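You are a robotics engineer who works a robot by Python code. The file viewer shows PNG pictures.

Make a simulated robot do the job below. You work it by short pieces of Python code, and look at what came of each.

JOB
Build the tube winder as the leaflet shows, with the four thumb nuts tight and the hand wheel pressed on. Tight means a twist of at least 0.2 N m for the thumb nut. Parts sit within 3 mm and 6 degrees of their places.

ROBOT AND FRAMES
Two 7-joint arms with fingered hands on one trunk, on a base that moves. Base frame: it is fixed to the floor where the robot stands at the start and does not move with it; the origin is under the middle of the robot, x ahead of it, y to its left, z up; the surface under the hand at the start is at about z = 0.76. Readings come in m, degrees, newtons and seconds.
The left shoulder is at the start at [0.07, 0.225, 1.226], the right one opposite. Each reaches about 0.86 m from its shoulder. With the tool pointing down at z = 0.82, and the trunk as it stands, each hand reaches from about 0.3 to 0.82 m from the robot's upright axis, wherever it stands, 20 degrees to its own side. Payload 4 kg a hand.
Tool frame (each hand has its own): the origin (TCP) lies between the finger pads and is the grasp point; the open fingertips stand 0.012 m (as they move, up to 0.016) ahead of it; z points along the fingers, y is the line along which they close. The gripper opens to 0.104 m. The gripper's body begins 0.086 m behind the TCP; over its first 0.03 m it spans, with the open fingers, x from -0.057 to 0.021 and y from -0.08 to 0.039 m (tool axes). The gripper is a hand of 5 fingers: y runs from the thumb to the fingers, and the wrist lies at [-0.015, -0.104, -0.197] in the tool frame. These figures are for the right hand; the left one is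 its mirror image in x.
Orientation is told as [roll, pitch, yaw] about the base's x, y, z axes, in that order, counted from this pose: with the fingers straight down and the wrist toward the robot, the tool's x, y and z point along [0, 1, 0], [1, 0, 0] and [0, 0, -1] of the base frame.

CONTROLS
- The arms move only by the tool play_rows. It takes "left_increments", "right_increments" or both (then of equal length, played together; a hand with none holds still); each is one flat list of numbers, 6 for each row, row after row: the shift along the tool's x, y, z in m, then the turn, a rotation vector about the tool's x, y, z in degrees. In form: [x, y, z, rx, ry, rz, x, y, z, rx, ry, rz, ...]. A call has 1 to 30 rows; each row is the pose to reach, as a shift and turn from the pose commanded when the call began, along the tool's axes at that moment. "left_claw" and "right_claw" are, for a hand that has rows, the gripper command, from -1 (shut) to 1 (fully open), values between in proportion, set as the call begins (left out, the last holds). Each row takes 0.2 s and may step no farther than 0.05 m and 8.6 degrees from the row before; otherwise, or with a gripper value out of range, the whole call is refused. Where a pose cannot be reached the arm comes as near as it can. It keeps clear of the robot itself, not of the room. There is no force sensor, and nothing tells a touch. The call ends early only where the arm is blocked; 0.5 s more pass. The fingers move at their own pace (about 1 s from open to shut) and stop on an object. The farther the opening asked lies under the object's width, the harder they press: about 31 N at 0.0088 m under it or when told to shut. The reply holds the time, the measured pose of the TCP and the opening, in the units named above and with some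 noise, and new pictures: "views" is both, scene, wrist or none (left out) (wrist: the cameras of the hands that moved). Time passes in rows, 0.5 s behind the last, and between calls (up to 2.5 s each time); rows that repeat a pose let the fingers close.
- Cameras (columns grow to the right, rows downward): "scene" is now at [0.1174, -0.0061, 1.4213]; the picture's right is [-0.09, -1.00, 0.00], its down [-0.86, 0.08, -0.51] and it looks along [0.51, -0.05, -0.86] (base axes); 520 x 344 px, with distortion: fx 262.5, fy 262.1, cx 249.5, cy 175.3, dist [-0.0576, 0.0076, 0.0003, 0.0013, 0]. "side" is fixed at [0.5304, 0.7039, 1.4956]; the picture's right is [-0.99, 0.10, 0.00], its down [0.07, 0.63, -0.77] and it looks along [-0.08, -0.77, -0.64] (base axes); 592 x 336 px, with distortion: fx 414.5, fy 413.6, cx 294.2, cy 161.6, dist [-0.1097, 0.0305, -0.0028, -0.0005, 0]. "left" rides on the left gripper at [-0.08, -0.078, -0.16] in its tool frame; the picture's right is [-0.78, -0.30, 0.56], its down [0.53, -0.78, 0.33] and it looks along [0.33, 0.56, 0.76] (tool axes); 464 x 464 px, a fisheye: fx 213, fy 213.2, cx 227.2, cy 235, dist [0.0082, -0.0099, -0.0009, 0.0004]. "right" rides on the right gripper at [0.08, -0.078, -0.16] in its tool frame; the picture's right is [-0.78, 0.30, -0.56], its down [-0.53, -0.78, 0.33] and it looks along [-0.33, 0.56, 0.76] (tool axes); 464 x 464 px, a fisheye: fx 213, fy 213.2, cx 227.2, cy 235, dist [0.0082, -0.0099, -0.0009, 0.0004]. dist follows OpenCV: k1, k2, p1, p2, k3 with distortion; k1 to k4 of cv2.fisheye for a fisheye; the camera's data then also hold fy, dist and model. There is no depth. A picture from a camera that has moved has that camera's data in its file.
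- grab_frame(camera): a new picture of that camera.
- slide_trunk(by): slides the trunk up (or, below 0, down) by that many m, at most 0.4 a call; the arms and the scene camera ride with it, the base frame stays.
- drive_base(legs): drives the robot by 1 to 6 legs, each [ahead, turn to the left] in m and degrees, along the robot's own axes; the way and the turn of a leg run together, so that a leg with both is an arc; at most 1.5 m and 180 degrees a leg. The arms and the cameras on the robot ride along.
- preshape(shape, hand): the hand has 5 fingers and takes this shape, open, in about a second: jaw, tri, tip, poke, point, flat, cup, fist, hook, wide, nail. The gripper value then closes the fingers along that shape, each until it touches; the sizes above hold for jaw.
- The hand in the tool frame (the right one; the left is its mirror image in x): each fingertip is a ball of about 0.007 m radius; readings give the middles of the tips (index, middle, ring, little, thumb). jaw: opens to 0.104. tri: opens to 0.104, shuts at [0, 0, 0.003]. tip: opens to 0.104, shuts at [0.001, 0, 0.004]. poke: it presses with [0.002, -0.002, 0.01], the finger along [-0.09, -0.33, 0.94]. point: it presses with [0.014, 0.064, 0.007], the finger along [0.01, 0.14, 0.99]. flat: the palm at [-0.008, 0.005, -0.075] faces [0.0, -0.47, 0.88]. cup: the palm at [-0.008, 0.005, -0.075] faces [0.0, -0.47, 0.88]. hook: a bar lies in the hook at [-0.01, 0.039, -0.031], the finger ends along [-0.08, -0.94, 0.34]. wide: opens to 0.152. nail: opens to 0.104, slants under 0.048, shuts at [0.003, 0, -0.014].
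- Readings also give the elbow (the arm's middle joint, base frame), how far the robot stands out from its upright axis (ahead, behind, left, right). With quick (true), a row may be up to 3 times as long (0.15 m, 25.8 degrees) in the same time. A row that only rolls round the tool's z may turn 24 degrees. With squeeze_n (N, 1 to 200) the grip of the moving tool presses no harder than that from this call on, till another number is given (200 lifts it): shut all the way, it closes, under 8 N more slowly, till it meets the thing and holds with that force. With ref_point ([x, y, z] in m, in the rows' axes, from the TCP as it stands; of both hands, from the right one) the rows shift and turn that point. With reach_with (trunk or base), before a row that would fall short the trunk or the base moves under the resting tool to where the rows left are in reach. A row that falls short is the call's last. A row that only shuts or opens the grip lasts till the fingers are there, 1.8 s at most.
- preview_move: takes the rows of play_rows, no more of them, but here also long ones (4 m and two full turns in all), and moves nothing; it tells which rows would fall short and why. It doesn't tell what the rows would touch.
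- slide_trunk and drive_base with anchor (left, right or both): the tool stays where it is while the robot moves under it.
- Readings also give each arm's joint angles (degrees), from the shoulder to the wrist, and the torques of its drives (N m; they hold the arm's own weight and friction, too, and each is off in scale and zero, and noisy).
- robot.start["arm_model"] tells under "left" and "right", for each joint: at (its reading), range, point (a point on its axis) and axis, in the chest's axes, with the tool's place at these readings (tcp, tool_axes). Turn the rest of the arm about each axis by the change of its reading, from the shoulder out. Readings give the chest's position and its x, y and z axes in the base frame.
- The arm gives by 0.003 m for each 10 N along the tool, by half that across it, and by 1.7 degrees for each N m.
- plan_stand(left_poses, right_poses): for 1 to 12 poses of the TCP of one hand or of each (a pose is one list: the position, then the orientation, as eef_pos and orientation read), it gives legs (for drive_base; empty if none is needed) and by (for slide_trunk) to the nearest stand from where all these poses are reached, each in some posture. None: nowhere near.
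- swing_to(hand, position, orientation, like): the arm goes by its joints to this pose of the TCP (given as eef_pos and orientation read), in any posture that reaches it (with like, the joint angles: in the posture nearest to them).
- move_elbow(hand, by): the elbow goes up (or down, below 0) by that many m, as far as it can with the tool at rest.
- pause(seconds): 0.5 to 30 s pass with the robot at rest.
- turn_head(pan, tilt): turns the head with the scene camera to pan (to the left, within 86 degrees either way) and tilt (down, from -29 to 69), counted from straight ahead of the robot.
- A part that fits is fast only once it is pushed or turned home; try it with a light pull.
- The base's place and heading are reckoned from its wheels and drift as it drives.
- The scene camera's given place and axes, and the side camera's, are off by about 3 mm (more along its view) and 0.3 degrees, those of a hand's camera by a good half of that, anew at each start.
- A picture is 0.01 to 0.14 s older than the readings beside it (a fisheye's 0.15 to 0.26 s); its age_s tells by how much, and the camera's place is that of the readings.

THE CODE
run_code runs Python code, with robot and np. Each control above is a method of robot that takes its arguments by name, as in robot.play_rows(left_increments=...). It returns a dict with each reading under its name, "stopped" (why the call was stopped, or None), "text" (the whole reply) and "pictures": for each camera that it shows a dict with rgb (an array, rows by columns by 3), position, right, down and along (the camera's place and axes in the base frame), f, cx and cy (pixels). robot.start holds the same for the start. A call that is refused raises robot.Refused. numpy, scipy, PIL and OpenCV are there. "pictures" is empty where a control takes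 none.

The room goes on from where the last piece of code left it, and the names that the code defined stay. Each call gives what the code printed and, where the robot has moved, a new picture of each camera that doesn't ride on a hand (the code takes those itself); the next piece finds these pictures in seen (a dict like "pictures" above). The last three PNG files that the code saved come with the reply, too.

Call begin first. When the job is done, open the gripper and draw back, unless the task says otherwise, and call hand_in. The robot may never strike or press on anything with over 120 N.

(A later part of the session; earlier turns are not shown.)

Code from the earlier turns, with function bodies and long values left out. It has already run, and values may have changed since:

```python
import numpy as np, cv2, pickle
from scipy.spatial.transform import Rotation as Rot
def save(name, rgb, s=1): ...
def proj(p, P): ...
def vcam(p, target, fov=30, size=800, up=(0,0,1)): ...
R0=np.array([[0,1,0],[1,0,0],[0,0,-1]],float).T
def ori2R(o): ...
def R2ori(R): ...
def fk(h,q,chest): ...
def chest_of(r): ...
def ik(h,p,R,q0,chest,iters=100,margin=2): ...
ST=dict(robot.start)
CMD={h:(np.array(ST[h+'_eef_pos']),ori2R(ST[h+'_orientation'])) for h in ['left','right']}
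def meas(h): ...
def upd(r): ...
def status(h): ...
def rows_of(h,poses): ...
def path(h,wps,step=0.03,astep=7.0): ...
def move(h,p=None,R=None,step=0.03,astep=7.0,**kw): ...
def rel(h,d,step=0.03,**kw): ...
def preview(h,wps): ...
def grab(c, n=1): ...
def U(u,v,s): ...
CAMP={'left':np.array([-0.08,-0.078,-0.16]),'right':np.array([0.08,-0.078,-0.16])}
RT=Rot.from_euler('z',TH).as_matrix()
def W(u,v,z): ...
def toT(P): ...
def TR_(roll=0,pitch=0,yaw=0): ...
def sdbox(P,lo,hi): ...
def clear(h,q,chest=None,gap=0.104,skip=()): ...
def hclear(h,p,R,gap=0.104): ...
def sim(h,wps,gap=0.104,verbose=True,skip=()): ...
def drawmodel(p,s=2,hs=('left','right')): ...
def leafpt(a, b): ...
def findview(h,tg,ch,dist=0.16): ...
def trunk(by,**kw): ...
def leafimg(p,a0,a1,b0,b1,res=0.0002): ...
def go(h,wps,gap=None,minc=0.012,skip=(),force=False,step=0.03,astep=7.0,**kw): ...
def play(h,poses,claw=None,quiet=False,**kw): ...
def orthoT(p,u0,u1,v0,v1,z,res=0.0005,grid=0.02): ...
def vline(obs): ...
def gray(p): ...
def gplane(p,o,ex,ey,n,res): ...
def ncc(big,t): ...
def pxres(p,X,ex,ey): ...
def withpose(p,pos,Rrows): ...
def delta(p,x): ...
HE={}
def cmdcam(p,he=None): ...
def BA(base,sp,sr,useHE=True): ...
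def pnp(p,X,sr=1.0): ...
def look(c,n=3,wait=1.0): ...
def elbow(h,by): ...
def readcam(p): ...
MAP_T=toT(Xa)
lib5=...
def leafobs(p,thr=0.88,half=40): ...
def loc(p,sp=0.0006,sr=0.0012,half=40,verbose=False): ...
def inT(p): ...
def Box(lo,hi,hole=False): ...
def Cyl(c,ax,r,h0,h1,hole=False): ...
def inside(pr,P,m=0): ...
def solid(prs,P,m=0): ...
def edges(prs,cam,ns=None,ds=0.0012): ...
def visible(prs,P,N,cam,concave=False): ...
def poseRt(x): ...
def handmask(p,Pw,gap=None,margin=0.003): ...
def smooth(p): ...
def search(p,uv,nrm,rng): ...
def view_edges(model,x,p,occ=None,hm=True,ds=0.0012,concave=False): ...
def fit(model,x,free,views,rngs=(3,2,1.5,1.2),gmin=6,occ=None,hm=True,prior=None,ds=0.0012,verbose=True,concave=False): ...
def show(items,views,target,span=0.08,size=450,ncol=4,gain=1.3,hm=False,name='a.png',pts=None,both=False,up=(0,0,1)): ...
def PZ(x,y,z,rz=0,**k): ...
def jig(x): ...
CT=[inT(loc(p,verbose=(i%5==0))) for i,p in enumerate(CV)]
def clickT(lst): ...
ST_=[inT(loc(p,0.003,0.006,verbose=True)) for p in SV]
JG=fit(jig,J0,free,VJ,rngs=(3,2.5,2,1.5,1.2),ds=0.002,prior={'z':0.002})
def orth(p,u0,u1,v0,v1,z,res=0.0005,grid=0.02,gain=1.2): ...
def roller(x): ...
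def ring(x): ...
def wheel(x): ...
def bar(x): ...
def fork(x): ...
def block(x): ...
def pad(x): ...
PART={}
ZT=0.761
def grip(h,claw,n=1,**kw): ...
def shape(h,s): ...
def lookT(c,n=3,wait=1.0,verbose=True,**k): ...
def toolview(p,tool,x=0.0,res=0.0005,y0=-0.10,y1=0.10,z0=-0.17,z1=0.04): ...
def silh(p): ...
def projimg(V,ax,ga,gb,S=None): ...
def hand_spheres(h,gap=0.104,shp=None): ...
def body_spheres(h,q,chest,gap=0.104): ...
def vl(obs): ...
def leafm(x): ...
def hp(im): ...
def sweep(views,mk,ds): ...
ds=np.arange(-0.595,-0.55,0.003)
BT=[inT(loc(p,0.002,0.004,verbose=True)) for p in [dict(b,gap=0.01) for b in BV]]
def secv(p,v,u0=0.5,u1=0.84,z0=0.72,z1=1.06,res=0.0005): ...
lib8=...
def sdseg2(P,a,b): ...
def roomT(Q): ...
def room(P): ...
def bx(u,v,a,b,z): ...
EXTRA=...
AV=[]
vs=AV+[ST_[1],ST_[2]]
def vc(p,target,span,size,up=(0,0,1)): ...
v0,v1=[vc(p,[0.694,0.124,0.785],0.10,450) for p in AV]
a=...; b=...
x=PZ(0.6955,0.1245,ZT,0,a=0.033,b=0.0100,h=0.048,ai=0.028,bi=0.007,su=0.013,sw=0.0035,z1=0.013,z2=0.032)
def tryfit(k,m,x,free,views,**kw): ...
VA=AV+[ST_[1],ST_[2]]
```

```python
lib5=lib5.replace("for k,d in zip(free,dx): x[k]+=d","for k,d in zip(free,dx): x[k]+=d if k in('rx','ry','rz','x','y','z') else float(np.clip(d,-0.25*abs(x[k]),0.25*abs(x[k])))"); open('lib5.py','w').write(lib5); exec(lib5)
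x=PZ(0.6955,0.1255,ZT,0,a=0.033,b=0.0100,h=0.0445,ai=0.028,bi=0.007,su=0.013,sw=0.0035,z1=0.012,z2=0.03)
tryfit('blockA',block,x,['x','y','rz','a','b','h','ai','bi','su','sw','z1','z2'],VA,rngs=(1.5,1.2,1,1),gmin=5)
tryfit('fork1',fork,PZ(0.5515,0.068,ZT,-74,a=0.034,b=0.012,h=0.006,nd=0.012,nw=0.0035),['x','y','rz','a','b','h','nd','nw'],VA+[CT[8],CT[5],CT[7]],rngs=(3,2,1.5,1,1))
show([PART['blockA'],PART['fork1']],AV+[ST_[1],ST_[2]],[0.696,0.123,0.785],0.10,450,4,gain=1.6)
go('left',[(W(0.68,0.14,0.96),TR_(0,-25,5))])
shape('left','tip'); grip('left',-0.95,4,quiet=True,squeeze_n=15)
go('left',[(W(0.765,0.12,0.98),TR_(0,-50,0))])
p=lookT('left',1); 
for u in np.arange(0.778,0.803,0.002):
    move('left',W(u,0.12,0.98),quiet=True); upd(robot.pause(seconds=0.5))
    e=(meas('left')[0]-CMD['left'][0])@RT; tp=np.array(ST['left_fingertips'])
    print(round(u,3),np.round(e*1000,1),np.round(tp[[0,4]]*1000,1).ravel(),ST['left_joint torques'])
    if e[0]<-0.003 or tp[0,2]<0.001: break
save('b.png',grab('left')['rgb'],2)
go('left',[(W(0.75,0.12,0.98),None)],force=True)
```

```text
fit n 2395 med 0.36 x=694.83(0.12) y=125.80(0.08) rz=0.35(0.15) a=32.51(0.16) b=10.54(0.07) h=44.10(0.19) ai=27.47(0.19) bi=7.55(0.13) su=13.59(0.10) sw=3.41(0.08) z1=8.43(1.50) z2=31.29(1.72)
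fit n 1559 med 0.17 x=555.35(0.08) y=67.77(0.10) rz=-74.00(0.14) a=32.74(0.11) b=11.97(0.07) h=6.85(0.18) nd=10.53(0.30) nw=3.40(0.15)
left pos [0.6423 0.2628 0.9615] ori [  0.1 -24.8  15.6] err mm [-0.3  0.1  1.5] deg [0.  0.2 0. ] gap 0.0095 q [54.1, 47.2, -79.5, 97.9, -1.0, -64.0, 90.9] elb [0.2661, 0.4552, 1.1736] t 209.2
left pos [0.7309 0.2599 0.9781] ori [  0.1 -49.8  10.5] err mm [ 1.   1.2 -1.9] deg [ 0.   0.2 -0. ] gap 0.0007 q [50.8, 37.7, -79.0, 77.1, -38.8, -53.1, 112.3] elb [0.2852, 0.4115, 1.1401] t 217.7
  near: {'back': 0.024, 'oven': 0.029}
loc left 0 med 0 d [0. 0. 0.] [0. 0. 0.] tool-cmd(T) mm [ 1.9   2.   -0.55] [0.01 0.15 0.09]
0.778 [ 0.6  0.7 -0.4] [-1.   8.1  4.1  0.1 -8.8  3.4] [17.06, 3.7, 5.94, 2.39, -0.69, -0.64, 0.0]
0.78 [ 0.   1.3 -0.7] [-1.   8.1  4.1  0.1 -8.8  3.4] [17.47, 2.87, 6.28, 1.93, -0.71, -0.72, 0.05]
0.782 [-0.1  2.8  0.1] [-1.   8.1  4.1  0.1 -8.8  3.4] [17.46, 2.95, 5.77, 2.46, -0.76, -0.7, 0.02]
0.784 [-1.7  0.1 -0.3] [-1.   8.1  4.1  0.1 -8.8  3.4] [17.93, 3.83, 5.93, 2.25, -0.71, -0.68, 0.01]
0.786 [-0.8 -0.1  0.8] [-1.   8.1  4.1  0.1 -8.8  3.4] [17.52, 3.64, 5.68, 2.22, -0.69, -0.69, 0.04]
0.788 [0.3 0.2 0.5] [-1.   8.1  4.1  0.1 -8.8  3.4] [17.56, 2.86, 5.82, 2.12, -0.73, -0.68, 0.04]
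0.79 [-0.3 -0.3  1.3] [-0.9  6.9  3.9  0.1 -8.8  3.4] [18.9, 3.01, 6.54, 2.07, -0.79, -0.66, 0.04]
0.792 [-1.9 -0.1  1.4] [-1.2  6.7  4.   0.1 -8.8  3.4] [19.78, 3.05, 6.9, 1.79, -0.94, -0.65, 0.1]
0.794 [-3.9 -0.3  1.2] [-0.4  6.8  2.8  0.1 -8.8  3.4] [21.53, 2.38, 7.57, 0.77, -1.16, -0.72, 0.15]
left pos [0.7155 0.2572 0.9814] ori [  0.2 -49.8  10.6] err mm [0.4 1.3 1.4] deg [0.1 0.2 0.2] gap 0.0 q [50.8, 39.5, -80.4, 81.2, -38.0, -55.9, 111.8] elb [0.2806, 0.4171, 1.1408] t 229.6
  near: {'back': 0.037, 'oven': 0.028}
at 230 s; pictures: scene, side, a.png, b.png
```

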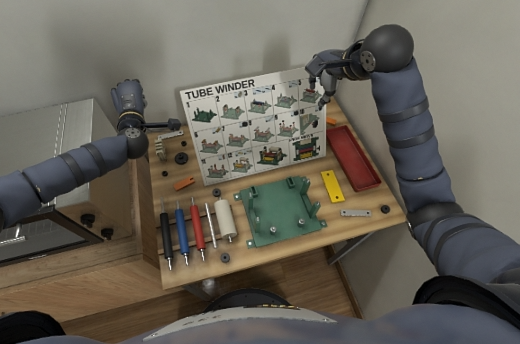

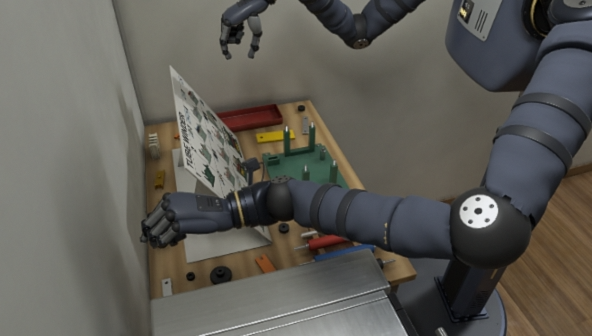

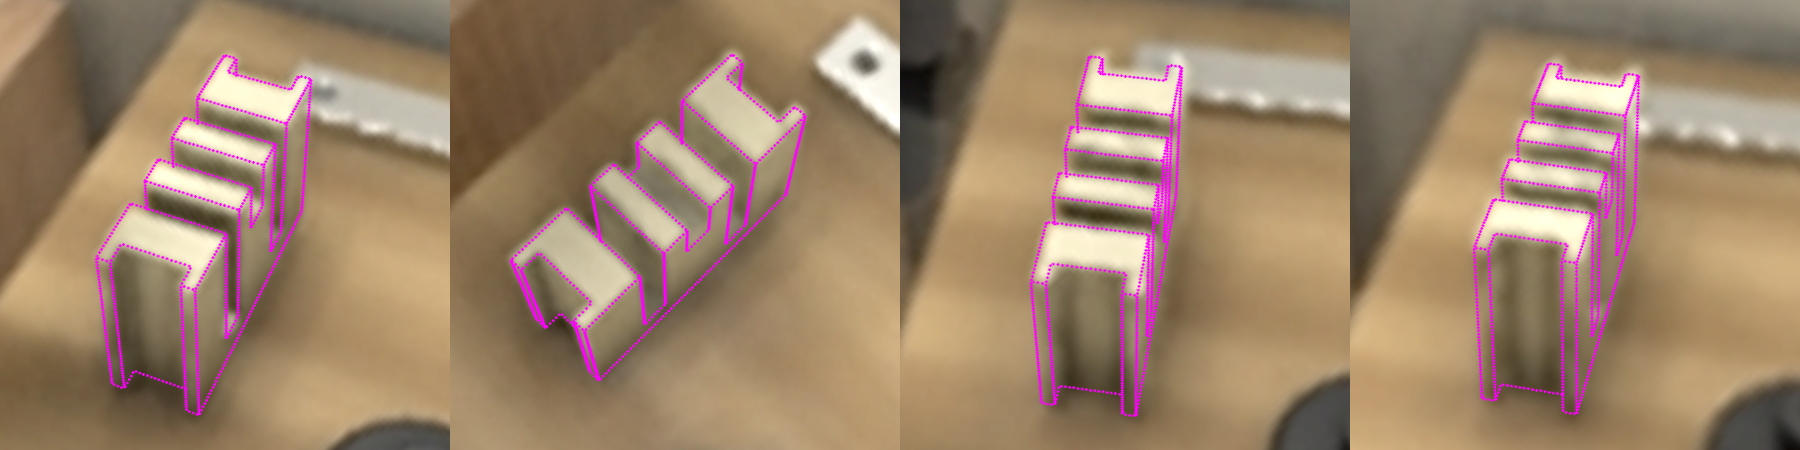

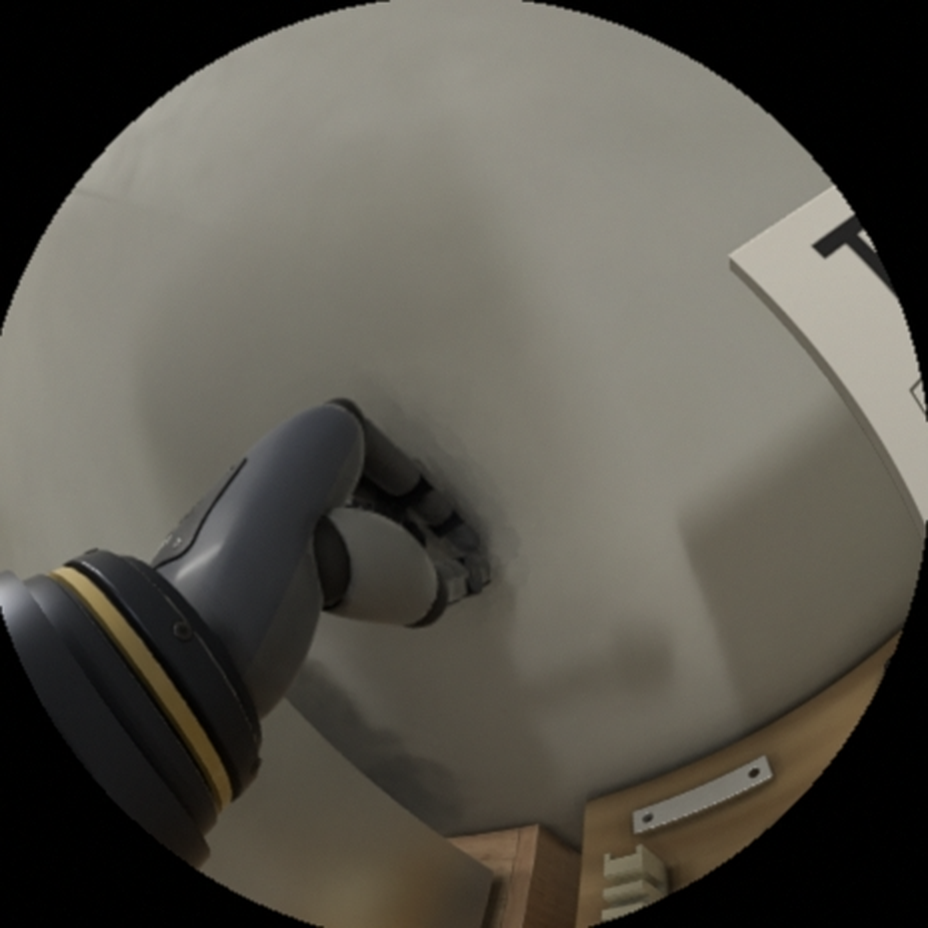

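```python
lib8=lib8.replace("WALL=0.803","WALL=0.8045"); open('lib8.py','w').write(lib8); exec(lib8)
lib9 = r'''
PC=np.array([0,0,0.0035])
def GR(yaw,ty=0,tx=0):
    "tool axes in table frame: yaw, then a turn about the pinch line, then about tool x"
    return Rot.from_euler('z',yaw,degrees=True).as_matrix()@R0@Rot.from_euler('x',tx,degrees=True).as_matrix()@Rot.from_euler('y',ty,degrees=True).as_matrix()
def TP(c,R,pc=PC): return (W(*(np.array(c,float)-R@pc)),RT@R)
def cmdT(h): return toT(CMD[h][0]),RT.T@CMD[h][1]
def measT(h): p,R=meas(h); return toT(p),RT.T@R
def cl(gap): return float(np.clip(2*gap/0.104-1,-1,1))
def relT(h,d,step=0.01,**kw): return go(h,[(CMD[h][0]+RT@np.array(d,float),None)],step=step,**kw)
SG=np.array([0.45,0.45,0.25,0.25,0.05,0.04,0.03])
def tau(h,n=2):
    t=[]
    for i in range(n): upd(robot.pause(seconds=0.5)); t.append(ST[h+'_joint torques'])
    return np.mean(t,0)
def force(h,dt):
    "force that the tool exerts at the TCP (table frame) from a change of drive torques"
    p,R,pts,ax=fk(h,ST[h+'_joint angles'],chest_of(ST)); J=np.cross(ax,p-pts)
    return np.linalg.lstsq(J/SG[:,None],dt/SG,rcond=None)[0]@RT
def tipsT(p):
    t,R=p['true']; return p['tips']@R.T+t
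def snap(name,hs,target,items=(),span=0.12,size=600,gain=1.5,pts=None):
    show(list(items),hs,target,span,size,len(hs) if len(hs)<=3 else 3,gain=gain,name=name,pts=pts)
def inhand(x,p):
    R,t=poseRt(x); tt,Rt=p['true']; return Rt.T@(t-tt),Rt.T@R
def placed(x,ih,tool):
    tt,Rt=tool; y=dict(x); y['x'],y['y'],y['z']=tt+Rt@ih[0]; y['rx']=y['ry']=y['rz']=0.; y['R0']=Rt@ih[1]; return y
def toolfor(ih,pos,Rp):
    Rt=Rp@ih[1].T; return np.array(pos)-Rt@ih[0],Rt
def Rz(a): return Rot.from_euler('z',a,degrees=True).as_matrix()
def rep(x,name=''):
    R,t=poseRt(x); print(name,'at',np.round(t*1000,2),'rpy',np.round(Rot.from_matrix(R).as_euler('xyz',degrees=True),2))
'''
open('lib9.py','w').write(lib9); exec(lib9)
bA=PART['blockA'][1]; c=np.array([bA['x'],bA['y'],0.795])
for ty in (-10,-5,0,5,10):
    print(ty,hclear('left',*TP(c,GR(0.3,ty)),0.08))
go('left',[(W(0.68,0.13,0.96),TR_(0,-20,0))])
grip('left',cl(0.08),3,quiet=True,squeeze_n=12)
go('left',[TP(c+[0,0,0.10],GR(0.3,0)),TP(c+[0,0,0.03],GR(0.3,0))],minc=0.005)
p=lookT('left'); x=fit(block,bA,['x','y','rz'],[p],rngs=(2,1.5,1)); print(np.round(tipsT(p)*1000,1)); snap('a.png',[p],c,[(block,x)],pts=tipsT(p)[[0,4]],size=800)
```

```text
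-10 {'back': 0.044, 'rwall': 0.62, 'table': 0.027, 'oven': 0.031, 'cab': 0.077, 'leaf': 0.054, 'gus': 0.132, 'jig': 0.259, 'rolls': 0.125, 'tray': 0.537, 'blockA': 0.004, 'blockB': 0.485}
-5 {'back': 0.044, 'rwall': 0.604, 'table': 0.027, 'oven': 0.048, 'cab': 0.083, 'leaf': 0.039, 'gus': 0.116, 'jig': 0.247, 'rolls': 0.126, 'tray': 0.52, 'blockA': 0.004, 'blockB': 0.469}
0 {'back': 0.044, 'rwall': 0.588, 'table': 0.027, 'oven': 0.062, 'cab': 0.088, 'leaf': 0.025, 'gus': 0.1, 'jig': 0.235, 'rolls': 0.126, 'tray': 0.503, 'blockA': 0.004, 'blockB': 0.453}
5 {'back': 0.044, 'rwall': 0.574, 'table': 0.027, 'oven': 0.069, 'cab': 0.09, 'leaf': 0.012, 'gus': 0.085, 'jig': 0.224, 'rolls': 0.126, 'tray': 0.487, 'blockA': 0.005, 'blockB': 0.437}
10 {'back': 0.044, 'rwall': 0.56, 'table': 0.027, 'oven': 0.073, 'cab': 0.09, 'leaf': 0.001, 'gus': 0.07, 'jig': 0.214, 'rolls': 0.125, 'tray': 0.471, 'blockA': 0.005, 'blockB': 0.422}
left pos [0.6446 0.2532 0.9597] ori [  0.1 -20.4  10.6] err mm [ 0.1  0.3 -0.3] deg [ 0.2 -0.4  0. ] gap 0.0013 q [57.5, 47.6, -81.4, 96.8, 6.9, -58.8, 85.2] elb [0.2758, 0.4544, 1.185] t 231.0
left pos [0.6602 0.2529 0.8287] ori [-0.1 -0.2 10.8] err mm [0.4 1.4 0.2] deg [-0.1 -0.2 -0.1] gap 0.0821 q [57.2, 33.7, -85.6, 64.9, 32.7, -44.5, 67.4] elb [0.3143, 0.392, 1.1591] t 234.6
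  near: {'oven': 0.035, 'leaf': 0.038, 'blockA': 0.01}
loc left 0 med 0 d [0. 0. 0.] [0. 0. 0.] tool-cmd(T) mm [0.13 1.   0.27] [-0.17 -0.1  -0.15]
fit n 551 med 0.24 x=694.38(0.14) y=125.72(0.14) rz=0.38(0.29)
[[741.8 127.2 824.1]
 [691.  136.2 874.9]
 [686.4 151.9 884. ]
 [687.2 162.8 890.5]
 [646.6 126.3 825.9]]
at 236 s; pictures: scene, side, a.png
```

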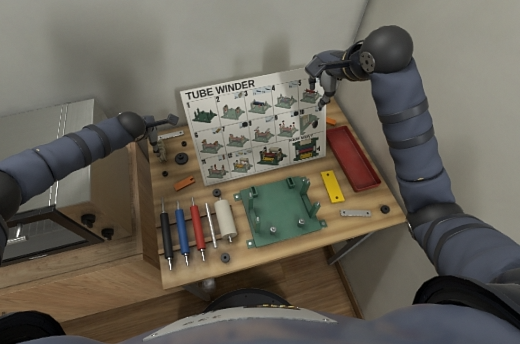

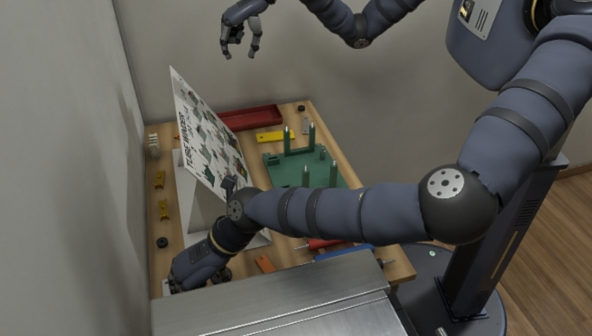

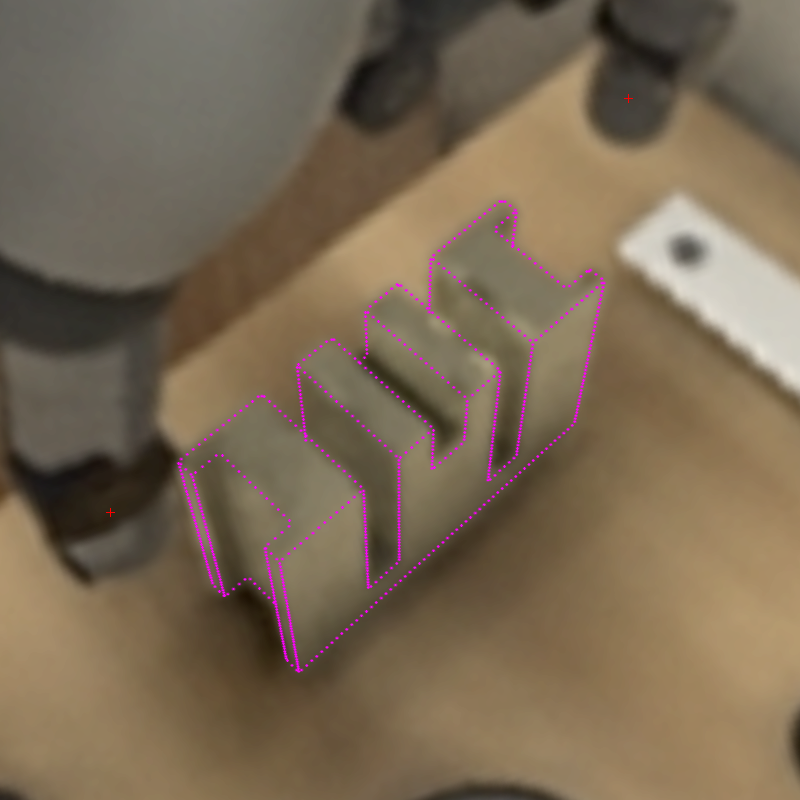

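```python
PART['blockA']=(block,x)
relT('left',[0,-0.001,-0.030],step=0.008,minc=0.002)
grip('left',-1,8,squeeze_n=12)
print(ST['left_fingertips'])
relT('left',[0,0,0.02],step=0.005,skip=('blockA',))
p=lookT('left'); x2=fit(block,dict(x,z=ZT+0.02),['x','y','z','rx','ry','rz'],[p],rngs=(3,2,1.5,1),prior={'z':0.001}); snap('a.png',[p],c+[0,0,0.01],[(block,x2)],pts=tipsT(p)[[0,4]],size=800)
```

```text
left pos [0.6616 0.2498 0.8007] ori [-0.1 -0.2 10.8] err mm [ 1.6 -0.7  2.2] deg [-0.1 -0.2 -0.1] gap 0.0821 q [54.9, 30.3, -85.4, 58.5, 31.3, -40.7, 67.3] elb [0.3111, 0.373, 1.1411] t 236.9
  near: {'table': 0.029, 'oven': 0.021, 'leaf': 0.024, 'blockA': 0.007}
left pos [0.6606 0.2499 0.7988] ori [-0.1 -0.2 10.8] err mm [ 0.6 -0.6  0.3] deg [-0.1 -0.2 -0.1] gap 0.047 q [54.8, 30.4, -85.3, 58.7, 31.2, -40.8, 67.4] elb [0.3128, 0.3731, 1.1417] t 240.2
[[0.0002, 0.0268, 0.0034], [0.0098, -0.0017, -0.0583], [0.0247, -0.0053, -0.0649], [0.0369, -0.0065, -0.0709], [0.0002, -0.0367, 0.0025]]
left pos [0.6596 0.2511 0.8194] ori [-0.1 -0.2 10.8] err mm [-0.4  0.6  0.9] deg [-0.1 -0.2 -0.1] gap 0.0464 q [56.0, 32.4, -84.6, 62.8, 31.9, -43.6, 67.0] elb [0.3091, 0.3866, 1.1512] t 241.6
  near: {'oven': 0.03, 'leaf': 0.032, 'blockA': -0.005}
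loc left 0 med 0 d [0. 0. 0.] [0. 0. 0.] tool-cmd(T) mm [ 0.76 -0.29  1.04] [-0.13 -0.18 -0.24]
fit n 469 med 0.2 x=690.66(0.36) y=124.61(0.28) z=781.29(0.67) rx=-1.14(0.28) ry=1.18(0.45) rz=0.23(0.27)
at 243 s; pictures: scene, side, a.png
```

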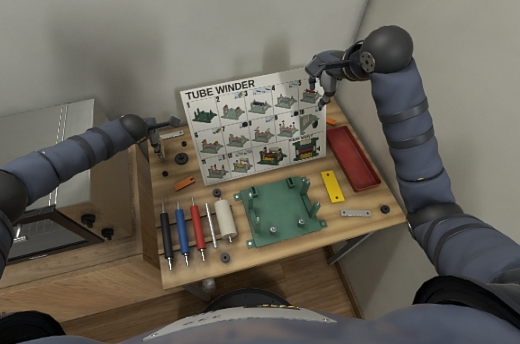

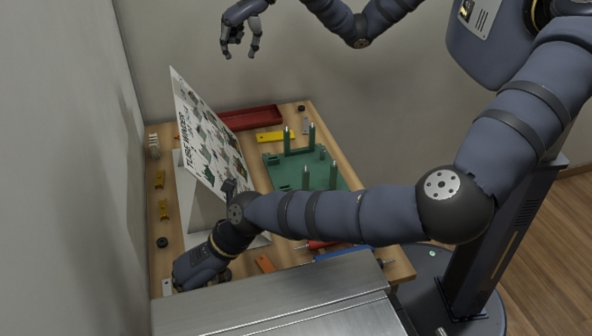

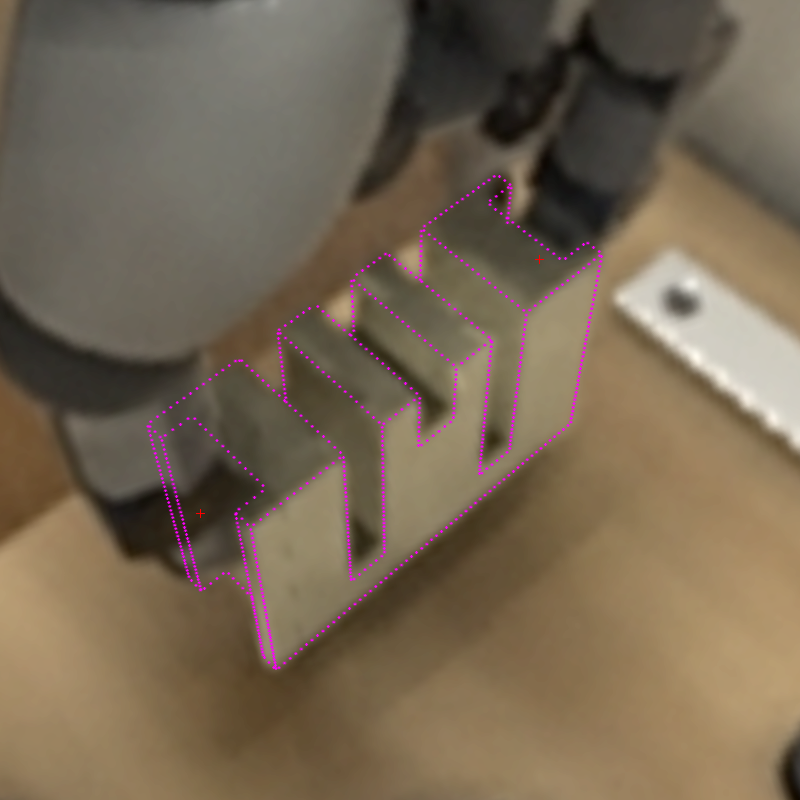

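```python
lib10 = r'''
HELD={'left':None,'right':None}
def other(h): return 'right' if h=='left' else 'left'
def heldpts(model,x,ih):
    P=edges(model(x),np.array([1.,0.3,1]),None,0.008)[0]; return P@ih[1].T+ih[0]
def clear(h,q,chest=None,gap=0.104,skip=()):
    ch=chest or chest_of(ST); C,r=body_spheres(h,q,ch,gap)
    out={k:round(float((v-r).min()),3) for k,v in room(C).items() if k not in skip}
    o=other(h); C2,r2=body_spheres(o,ST[o+'_joint angles'],ch,ST[o+'_finger_gap'])
    if 'arm' not in skip: out['arm']=round(float((np.linalg.norm(C[:,None]-C2[None],axis=2)-r[:,None]-r2[None]).min()),3)
    if HELD[h] is not None and 'held' not in skip:
        p,R,_,_=fk(h,q,ch); d={k:float(v.min()) for k,v in room(HELD[h]@R.T+p).items() if k not in skip}; k=min(d,key=d.get); out['held_'+k]=round(d[k],3)
    return out
def setdown(h,z_floor_gap,step=0.001,nmax=10,fmax=3.0,verbose=True):
    "go down in small steps till the drives show a push"
    t0=tau(h,2)
    for i in range(nmax):
        play(h,path(h,[(CMD[h][0]+[0,0,-step],None)]),quiet=True); f=force(h,tau(h,1)-t0)
        if verbose: print('  z',round(cmdT(h)[0][2],4),'F',np.round(f,1))
        if f[2]<-fmax: return True
    return False
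'''
open('lib10.py','w').write(lib10); exec(lib10)
ihA=inhand(x2,p); HELD['left']=heldpts(block,x2,ihA); EXTRA.pop('blockA')
relT('left',[0,0,0.06],step=0.02)
go('right',[(W(0.50,-0.42,1.06),TR_(0,-15,10))])
t1,R1=toolfor(ihA,[0.40,-0.197,0.7708],Rz(0))
print(t1,R2ori(R1))
go('left',[(W(0.50,0.10,0.93),RT@R1),(W(0.44,0.0,0.935),None),(W(*(t1+[0,0,0.125])),None)])
go('left',[(W(*(t1+[0,0,0.012])),None)],minc=0.006,step=0.02)
p=lookT('left'); x3=fit(block,placed(x2,ihA,p['true']),['x','y','z','rx','ry','rz'],[p],rngs=(2,1.5,1),prior={'z':0.001}); rep(x3)
snap('a.png',[p,lookT('right',wait=0)],[0.40,-0.197,0.80],[(block,x3),(jig,JG)],size=800,span=0.2)
```

```text
left pos [0.6594 0.2492 0.8791] ori [ 0.   0.  10.8] err mm [-0.6 -1.3  0.6] deg [ 0.   0.  -0.1] gap 0.0465 q [60.9, 37.0, -84.3, 72.5, 35.8, -51.0, 65.7] elb [0.3142, 0.405, 1.1799] t 243.6
right pos [ 0.5695 -0.3218  1.0601] ori [  0.  -15.   20.4] err mm [ 0.8 -0.9  0.1] deg [ 0.   0.  -0.2] gap 0.0387 q [17.1, 36.4, 3.5, 108.8, 49.9, -72.6, -8.9] elb [0.1677, -0.4227, 1.0616] t 245.6
[ 0.4041 -0.1979  0.8091] [ 1.0197 -1.3613 -0.1773]
left pos [ 0.4342 -0.12    0.9329] ori [ 1.3 -1.4 10.5] err mm [ 0.6  0.2 -1.2] deg [0.3 0.  0.1] gap 0.0464 q [53.3, -4.1, -88.7, 92.5, 15.7, -104.2, 98.1] elb [0.3351, 0.1845, 1.1134] t 249.8
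left pos [ 0.4335 -0.1184  0.822 ] ori [ 1.3 -1.2 10.4] err mm [-0.1  1.8  0.9] deg [ 0.2  0.2 -0. ] gap 0.0463 q [44.0, -5.0, -93.5, 77.6, 6.9, -89.7, 100.1] elb [0.2941, 0.176, 1.0705] t 251.5
  near: {'jig': 0.024, 'held_jig': 0.013}
loc left 134 med 0.051 d [-0.25  0.46  0.37] [-0.06  0.   -0.07] tool-cmd(T) mm [0.5  1.32 1.02] [ 0.14 -0.04 -0.04]
fit n 527 med 0.29 x=400.47(0.33) y=-196.18(0.27) z=783.74(0.61) rx=-0.06(0.35) ry=-0.43(0.41) rz=0.69(0.28)
 at [ 400.47 -196.18  783.74] rpy [ 0.08 -0.47  0.65]
loc right 122 med 0.037 d [-0.14 -0.69  0.63] [ 0.01 -0.05  0.04] tool-cmd(T) mm [-0.59  0.   -0.73] [ 0.02  0.04 -0.23]
at 252 s; pictures: scene, side, a.png
```

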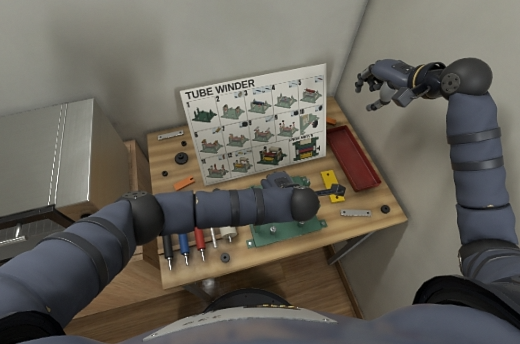

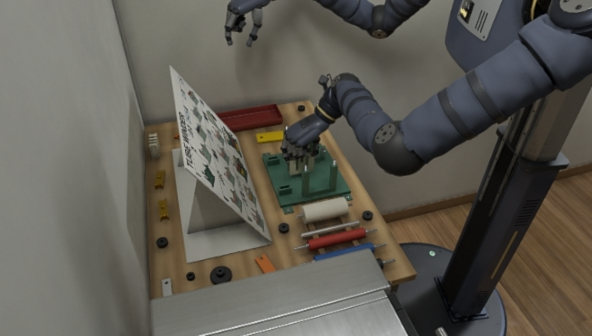

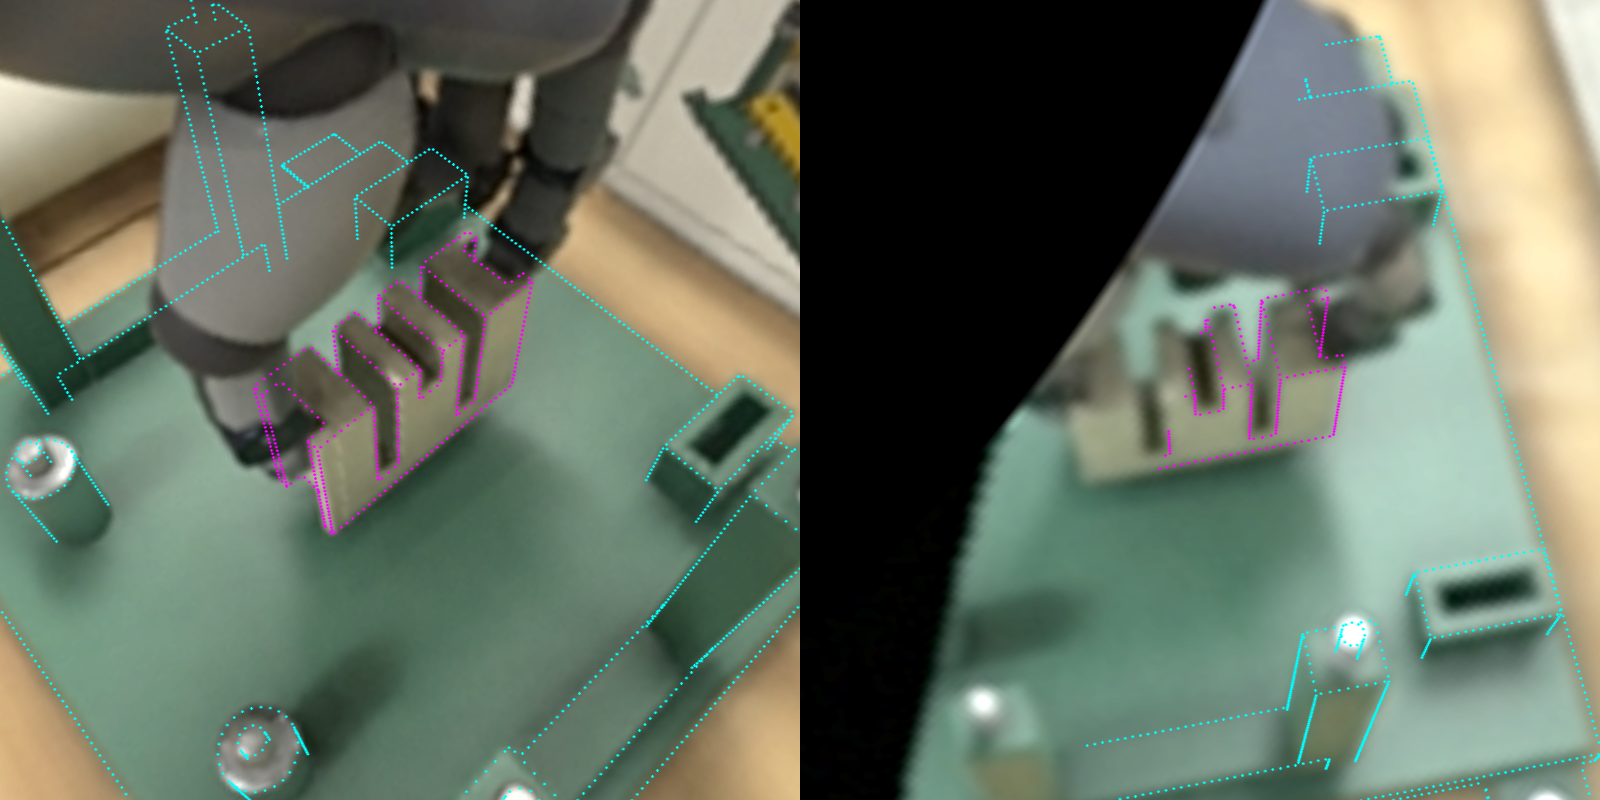

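```python
relT('left',[0,0,-0.009],step=0.005,minc=0.001)
setdown('left',0,0.001,8,2.5)
p=lookT('left',1,0); x3=fit(block,placed(x2,ihA,p['true']),['x','y','z','rx','ry','rz'],[p],rngs=(2,1.5,1),prior={'z':0.001}); rep(x3)
HELD['left']=None
grip('left',cl(0.06),3,quiet=True); grip('left',cl(0.08),3)
relT('left',[0,0,0.04],step=0.01)
p=lookT('left'); x=fit(block,dict(bA,x=x3['x'],y=x3['y'],z=0.7708),['x','y','rz'],[p],rngs=(3,2,1.5,1)); PART['blockA']=(block,x)
snap('a.png',[p],[0.40,-0.197,0.80],[(block,x)],size=700)
```

```text
left pos [ 0.433  -0.1191  0.8126] ori [ 1.3 -1.4 10.4] err mm [-0.6  1.1  0.5] deg [ 0.3  0.  -0. ] gap 0.0464 q [43.3, -5.3, -93.9, 76.0, 6.3, -88.4, 100.4] elb [0.2936, 0.1756, 1.0736] t 253.1
  near: {'jig': 0.024, 'held_jig': 0.004}
  z 0.8111 F [ 0.  -0.3 -1. ]
  z 0.8101 F [-0.3 -0.6 -2.7]
loc left 131 med 0.053 d [ 0.46 -0.4  -0.22] [-0.04  0.02 -0.05] tool-cmd(T) mm [0.29 0.99 1.6 ] [ 0.1   0.08 -0.07]
fit n 503 med 0.29 x=400.02(0.32) y=-196.68(0.31) z=773.38(0.62) rx=-0.79(0.41) ry=0.38(0.41) rz=0.45(0.29)
 at [ 400.02 -196.68  773.38] rpy [-0.69  0.46  0.37]
left pos [ 0.4336 -0.1193  0.8099] ori [ 1.2 -1.3 10.3] err mm [-0.   0.9 -0.2] deg [ 0.2  0.1 -0.1] gap 0.0803 q [43.1, -5.4, -94.0, 75.5, 6.2, -88.0, 100.5] elb [0.2925, 0.1742, 1.0706] t 258.7
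left pos [ 0.4331 -0.1207  0.851 ] ori [ 1.2 -1.4 10.3] err mm [-0.5 -0.5  0.9] deg [ 0.2 -0.  -0.1] gap 0.0805 q [45.1, -4.4, -91.3, 82.3, 7.5, -93.9, 98.4] elb [0.3004, 0.1809, 1.0806] t 259.9
  near: {'jig': 0.031}
loc left 133 med 0.051 d [ 0.47  0.01 -0.43] [ 0.05 -0.1  -0.08] tool-cmd(T) mm [-0.51  0.5   0.63] [ 0.14  0.01 -0.03]
fit n 606 med 0.34 x=402.38(0.10) y=-195.56(0.12) rz=-0.22(0.25)
at 261 s; pictures: scene, side, a.png
```

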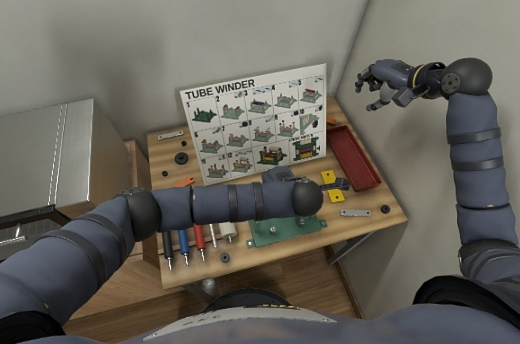

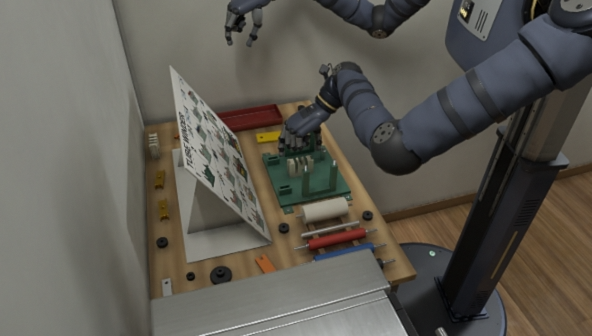

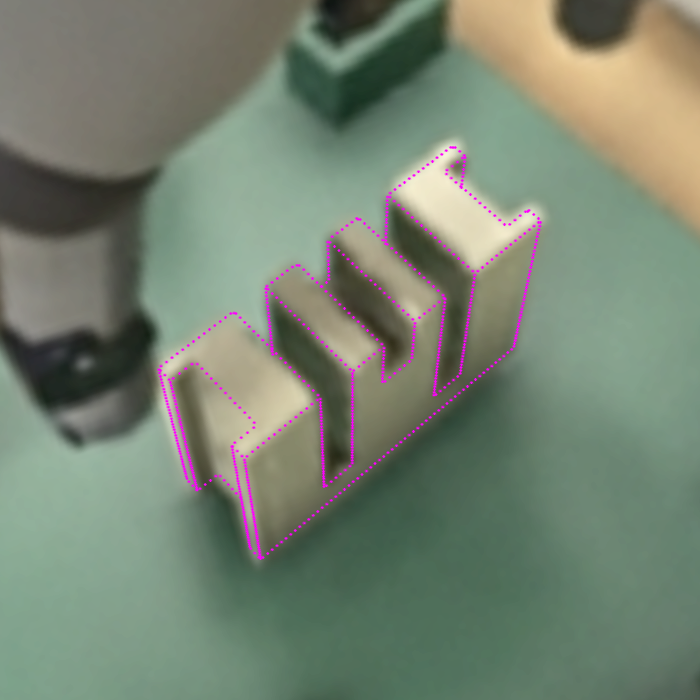

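```python
BVs=[p]
relT('left',[0,0,0.07],step=0.02)
shape('left','tri'); grip('left',cl(0.045),3,quiet=True)
c=np.array([x['x'],x['y'],0.804])
go('left',[TP(c+[0,0.03,0.10],GR(-45,-10))]); BVs.append(lookT('left'))
print([ (ty,np.round(GR(-90,ty)@CAMP['left'],3)) for ty in (-22,22)])
```

```text
left pos [ 0.434  -0.1206  0.9221] ori [ 1.2 -1.3 10.3] err mm [ 0.4 -0.4  2. ] deg [ 0.2  0.1 -0.1] gap 0.0805 q [50.1, -4.1, -87.4, 91.2, 12.0, -103.1, 96.1] elb [0.3224, 0.1837, 1.1001] t 262.0
left pos [ 0.4264 -0.0865  0.9076] ori [ -9.9  -0.2 -34.6] err mm [0.1 1.7 0.2] deg [-0.  -0.2 -0.2] gap 0.0447 q [55.6, 20.2, -91.1, 104.9, 27.9, -57.6, 63.8] elb [0.3325, 0.3192, 1.1342] t 266.8
  near: {'jig': 0.038}
loc left 93 med 0.033 d [ 0.88 -0.64  1.16] [-0.01 -0.05 -0.  ] tool-cmd(T) mm [0.95 0.8  1.11] [-0.15 -0.25 -0.19]
[(-22, array([-0.014,  0.078,  0.178])), (22, array([-0.134,  0.078,  0.118]))]
at 268 s; pictures: scene, side
```

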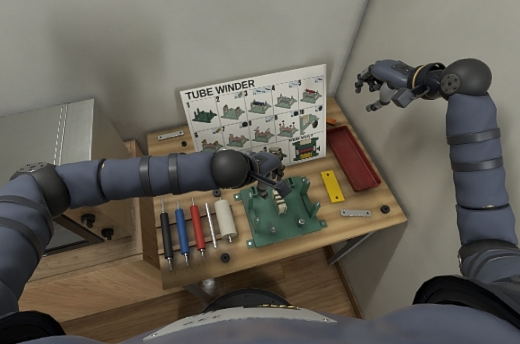

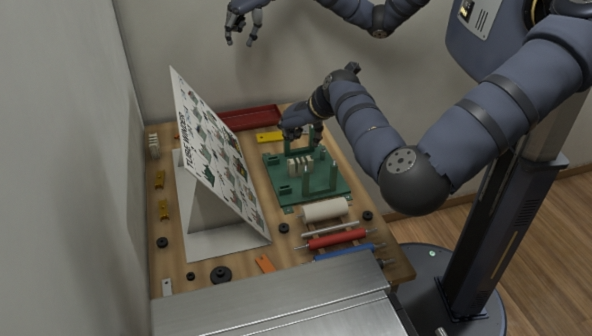

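```python
lib11 = r'''
def los(c,tgs,C,r):
    m=9
    for t in tgs:
        d=t-c; L=np.linalg.norm(d); d=d/L; tt=np.clip((C-c)@d,0.03,L-0.012); m=min(m,(np.linalg.norm(c+tt[:,None]*d-C,axis=1)-r).min())
    return m
def viewer(h,tgs,az,el,daz=25,dele=12,dmin=0.13,dmax=0.32,n=4000,minc=0.025,avoid=(),top=25,seed=0,leaf=True):
    "az, el: direction from the target to the camera (table frame, degrees)"
    rs=np.random.RandomState(seed); tgs=np.atleast_2d(np.array(tgs,float)); tg=tgs.mean(0); ch=chest_of(ST); o=other(h); gap=ST[h+'_finger_gap']
    C2,r2=body_spheres(o,ST[o+'_joint angles'],ch,ST[o+'_finger_gap']); C2=toT(C2)
    for (pp,RR) in avoid:
        S2=hand_spheres(o,0.05); C2=np.vstack([C2,toT(S2[:,:3]@RR.T+pp)]); r2=np.r_[r2,S2[:,3]]
    S=hand_spheres(h,gap); oc,Cc=HE[h]; cands=[]; sg=1 if h=='right' else -1
    for i in range(n):
        a=np.radians(az+rs.uniform(-daz,daz)); e=np.radians(el+rs.uniform(-dele,dele)); d=rs.uniform(dmin,dmax)
        dv=np.array([np.cos(a)*np.cos(e),np.sin(a)*np.cos(e),np.sin(e)]); c=tg+d*dv
        R=Rz(sg*rs.uniform(-50,120))@ori2R([rs.uniform(-35,35),rs.uniform(-65,15),0])
        dirs=(tgs-c)/np.linalg.norm(tgs-c,axis=1,keepdims=True)
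        if (dirs@R@Cc[2]).min()<np.cos(np.radians(52)): continue
        p=c-R@oc; C=S[:,:3]@R.T+p
        if los(c,tgs,C[:-2],S[:-2,3])<0.008 or los(c,tgs,C2,r2)<0.0: continue
        if min((v-S[:,3]).min() for v in roomT(C).values())<minc: continue
        if (np.linalg.norm(C[:,None]-C2[None],axis=2)-S[:,3,None]-r2[None]).min()<minc: continue
        dm=MAP_T-c; nl_=((dm/np.linalg.norm(dm,axis=1,keepdims=True))@R@Cc[2]>0.55).sum()
        if leaf and nl_<45: continue
        cur=cmdT(h); cost=d+0.02*Rot.from_matrix(R@cur[1].T).magnitude()
        cands.append((cost,d,p,R,np.degrees(a),np.degrees(e)))
    cands.sort(key=lambda c:c[0])
    for cost,d,p,R,a,e in cands[:top]:
        q,er=ik(h,W(*p),RT@R,ST[h+'_joint angles'],ch,margin=4)
        if er>1e-3 or min(clear(h,q,ch,gap).values())<minc: continue
        cur=cmdT(h)
        for up in (0,0.05,0.1):
            wp=([(W(*((p+cur[0])/2+[0,0,up])),RT@cur[1]@Rot.from_rotvec(Rot.from_matrix(cur[1].T@R).as_rotvec()/2).as_matrix())] if up else [])+[(W(*p),RT@R)]
            q,er,w=sim(h,wp,gap,False)
            if er<0.002 and min(w.values())>minc-0.005:
                print('viewer d',round(d,3),'az',round(a),'el',round(e),'at',np.round(p,3),np.round(R2ori(R))); return wp
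    print('no viewer',len(cands)); return None
'''
open('lib11.py','w').write(lib11); exec(lib11)
EXTRA['blockA']=[bx(x['x'],x['y'],0.033,0.011,0.816)]
Rg=GR(-90+x['rz'],22)
go('left',[TP(c+[0,0.0,0.09],Rg),TP(c+[0,0,0.045],Rg)])
BVs.append(lookT('left'))
grip('right',-0.9,3,quiet=True)
wp=viewer('right',[c,c-[0,0,0.03]],-75,35,avoid=[TP(c,Rg)])
go('right',wp); BVs.append(lookT('right'))
x=fit(block,x,['x','y','z','rz','a','b','h','ai','bi','su','sw','z1','z2'],BVs,rngs=(2,1.5,1,1),gmin=5)
snap('a.png',BVs[1:],[0.40,-0.197,0.80],[(block,x)],size=600)
# table height from the wood grain
uu,vv=np.meshgrid(np.arange(0.26,0.52,0.001),np.r_[np.arange(-0.36,-0.325,0.001)])
uu2,vv2=np.meshgrid(np.arange(0.485,0.52,0.001),np.arange(-0.40,-0.06,0.001))
def sweep2(views,mk,ds):
    out=[]
    for d in ds:
        P=mk(d); ims=[]
        for p in views:
            uv=proj(p,P).astype(np.float32); g=cv2.remap(gray(p),uv[...,0],uv[...,1],cv2.INTER_CUBIC); h=np.log(g+5); h=cv2.GaussianBlur(h,(0,0),1.5)-cv2.GaussianBlur(h,(0,0),5)
            if np.hypot(uv[...,0]-231.5,uv[...,1]-231.5).max()<226 and np.abs(h).max()<0.08: ims.append((h-h.mean())/h.std())
        S=sum(ims); out.append(((S*S).mean()-len(ims))/max(len(ims)*(len(ims)-1),1))
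    return np.array(out),len(ims)
ds=np.arange(0.756,0.769,0.001)
for u0,u1,v0,v1 in [(0.26,0.36,-0.365,-0.33),(0.255,0.285,-0.3,-0.1),(0.49,0.52,-0.4,-0.3),(0.49,0.52,-0.25,-0.1),(0.255,0.285,0.02,0.15)]:
    a,b=np.meshgrid(np.arange(u0,u1,0.001),np.arange(v0,v1,0.001)); s,n=sweep2(CT,lambda d:np.stack([a,b,np.full_like(a,d)],-1),ds); print(n,ds[s.argmax()],np.round(s,2))
```

```text
left pos [ 0.4295 -0.1179  0.8525] ori [ 21.7   0.1 -79.5] err mm [-0.7  0.5  0.3] deg [0.  0.3 0.1] gap 0.0447 q [63.1, 9.8, -109.8, 94.5, 19.9, -43.8, 30.8] elb [0.3603, 0.2616, 1.158] t 270.3
  near: {'jig': 0.03, 'blockA': 0.026}
loc left 52 med 0.035 d [ 0.29 -0.89 -0.75] [-0.1  -0.04 -0.04] tool-cmd(T) mm [ 0.3  -0.15 -0.19] [0.14 0.17 0.14]
no viewer 2
Traceback (most recent call last):
  File "code54", line 48, in <module>
    go('right',wp); BVs.append(lookT('right'))
    ~~^^^^^^^^^^^^
  File "code9", line 7, in go
    q,e,w=sim(h,wps,gap,verbose=False,skip=skip)
          ~~~^^^^^^^^^^^^^^^^^^^^^^^^^^^^^^^^^^^
TypeError: 'NoneType' object is not iterable
at 273 s; pictures: scene, side
```

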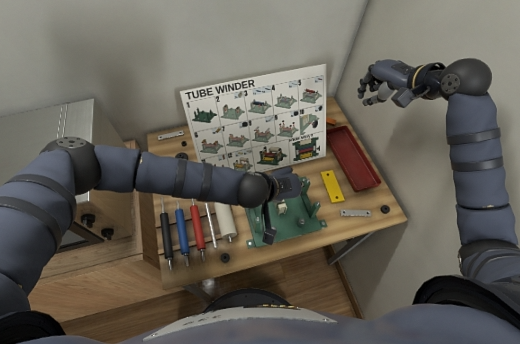

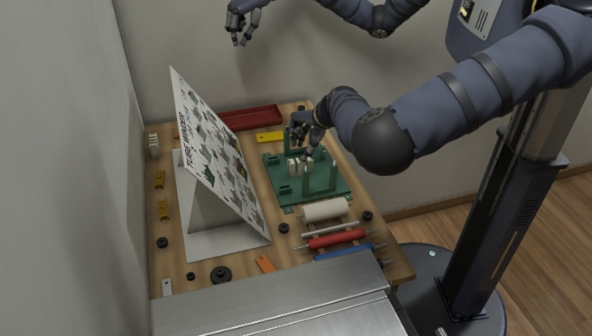

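```python
wp=viewer('right',[c-[0,0,0.025]],-105,38,daz=35,dele=15,n=8000,avoid=[TP(c,Rg)])
if wp: go('right',wp); BVs.append(lookT('right'))
x=fit(block,x,['x','y','z','rz','a','b','h','ai','bi','su','sw','z1','z2'],BVs,rngs=(2,1.5,1,1),gmin=5)
snap('a.png',BVs[1:],[0.40,-0.197,0.80],[(block,x)],size=600)
def sweep2(views,mk,ds):
    out=[]
    for d in ds:
        P=mk(d); ims=[]
        for p in views:
            uv=proj(p,P).astype(np.float32); g=cv2.remap(gray(p),uv[...,0],uv[...,1],cv2.INTER_CUBIC); h=np.log(g+5); h=cv2.GaussianBlur(h,(0,0),1.5)-cv2.GaussianBlur(h,(0,0),5)
            if np.hypot(uv[...,0]-231.5,uv[...,1]-231.5).max()<226 and np.abs(h).max()<0.08: ims.append((h-h.mean())/h.std())
        S=sum(ims) if ims else np.zeros(1); out.append(((S*S).mean()-len(ims))/max(len(ims)*(len(ims)-1),1))
    return np.array(out),len(ims)
ds=np.arange(0.756,0.769,0.001)
for u0,u1,v0,v1 in [(0.26,0.36,-0.365,-0.33),(0.255,0.285,-0.3,-0.1),(0.49,0.52,-0.4,-0.3),(0.49,0.52,-0.25,-0.1),(0.255,0.285,0.02,0.15)]:
    a,b=np.meshgrid(np.arange(u0,u1,0.001),np.arange(v0,v1,0.001)); s,n=sweep2(CT,lambda d:np.stack([a,b,np.full_like(a,d)],-1),ds); print(n,ds[s.argmax()],np.round(s,2))
```

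```text
viewer d 0.182 az -138 el 40 at [ 0.48  -0.322  0.823] [-16. -32.  31.]
right pos [ 0.5316 -0.2275  0.8226] ori [-15.7 -32.3  41.1] err mm [ 0.4  1.2 -0.3] deg [ 0.1 -0.3 -0.1] gap 0.005 q [-4.6, 27.2, -12.8, 87.7, 91.2, -18.2, -84.1] elb [0.0676, -0.3748, 1.0133] t 275.6
  near: {'jig': 0.024}
loc right 68 med 0.049 d [ 0.16 -0.75  1.12] [0.03 0.06 0.03] tool-cmd(T) mm [ 0.34  0.4  -0.36] [ 0.1  -0.05 -0.01]
fit n 2440 med 0.31 x=400.86(0.08) y=-196.92(0.05) z=773.21(0.33) rz=-0.18(0.12) a=30.30(0.10) b=10.62(0.06) h=45.50(0.33) ai=27.55(0.14) bi=9.25(0.08) su=13.53(0.06) sw=3.14(0.05) z1=7.75(1.29) z2=34.46(0.70)
code55:11: RuntimeWarning: invalid value encountered in log
  uv=proj(p,P).astype(np.float32); g=cv2.remap(gray(p),uv[...,0],uv[...,1],cv2.INTER_CUBIC); h=np.log(g+5); h=cv2.GaussianBlur(h,(0,0),1.5)-cv2.GaussianBlur(h,(0,0),5)
0 0.762 [ 0.   -0.    0.   -0.    0.    0.95  0.96  0.96  0.95  0.95  0.95  0.    0.    0.  ]
0 0.761 [0.96 0.97 0.96 0.98 0.98 0.98 0.98 0.   0.   0.   0.   0.   0.   0.  ]
1 0.766 [ 0.92  0.92  0.93  0.94  0.95  0.95  0.95  0.95  0.95  0.95  0.96  0.   -0.    0.  ]
0 0.756 [0. 0. 0. 0. 0. 0. 0. 0. 0. 0. 0. 0. 0. 0.]
4 0.756 [0.95 0.88 0.85 0.85 0.85 0.85 0.84 0.84 0.83 0.81 0.74 0.72 0.69 0.26]
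at 277 s; pictures: scene, side, a.png
```

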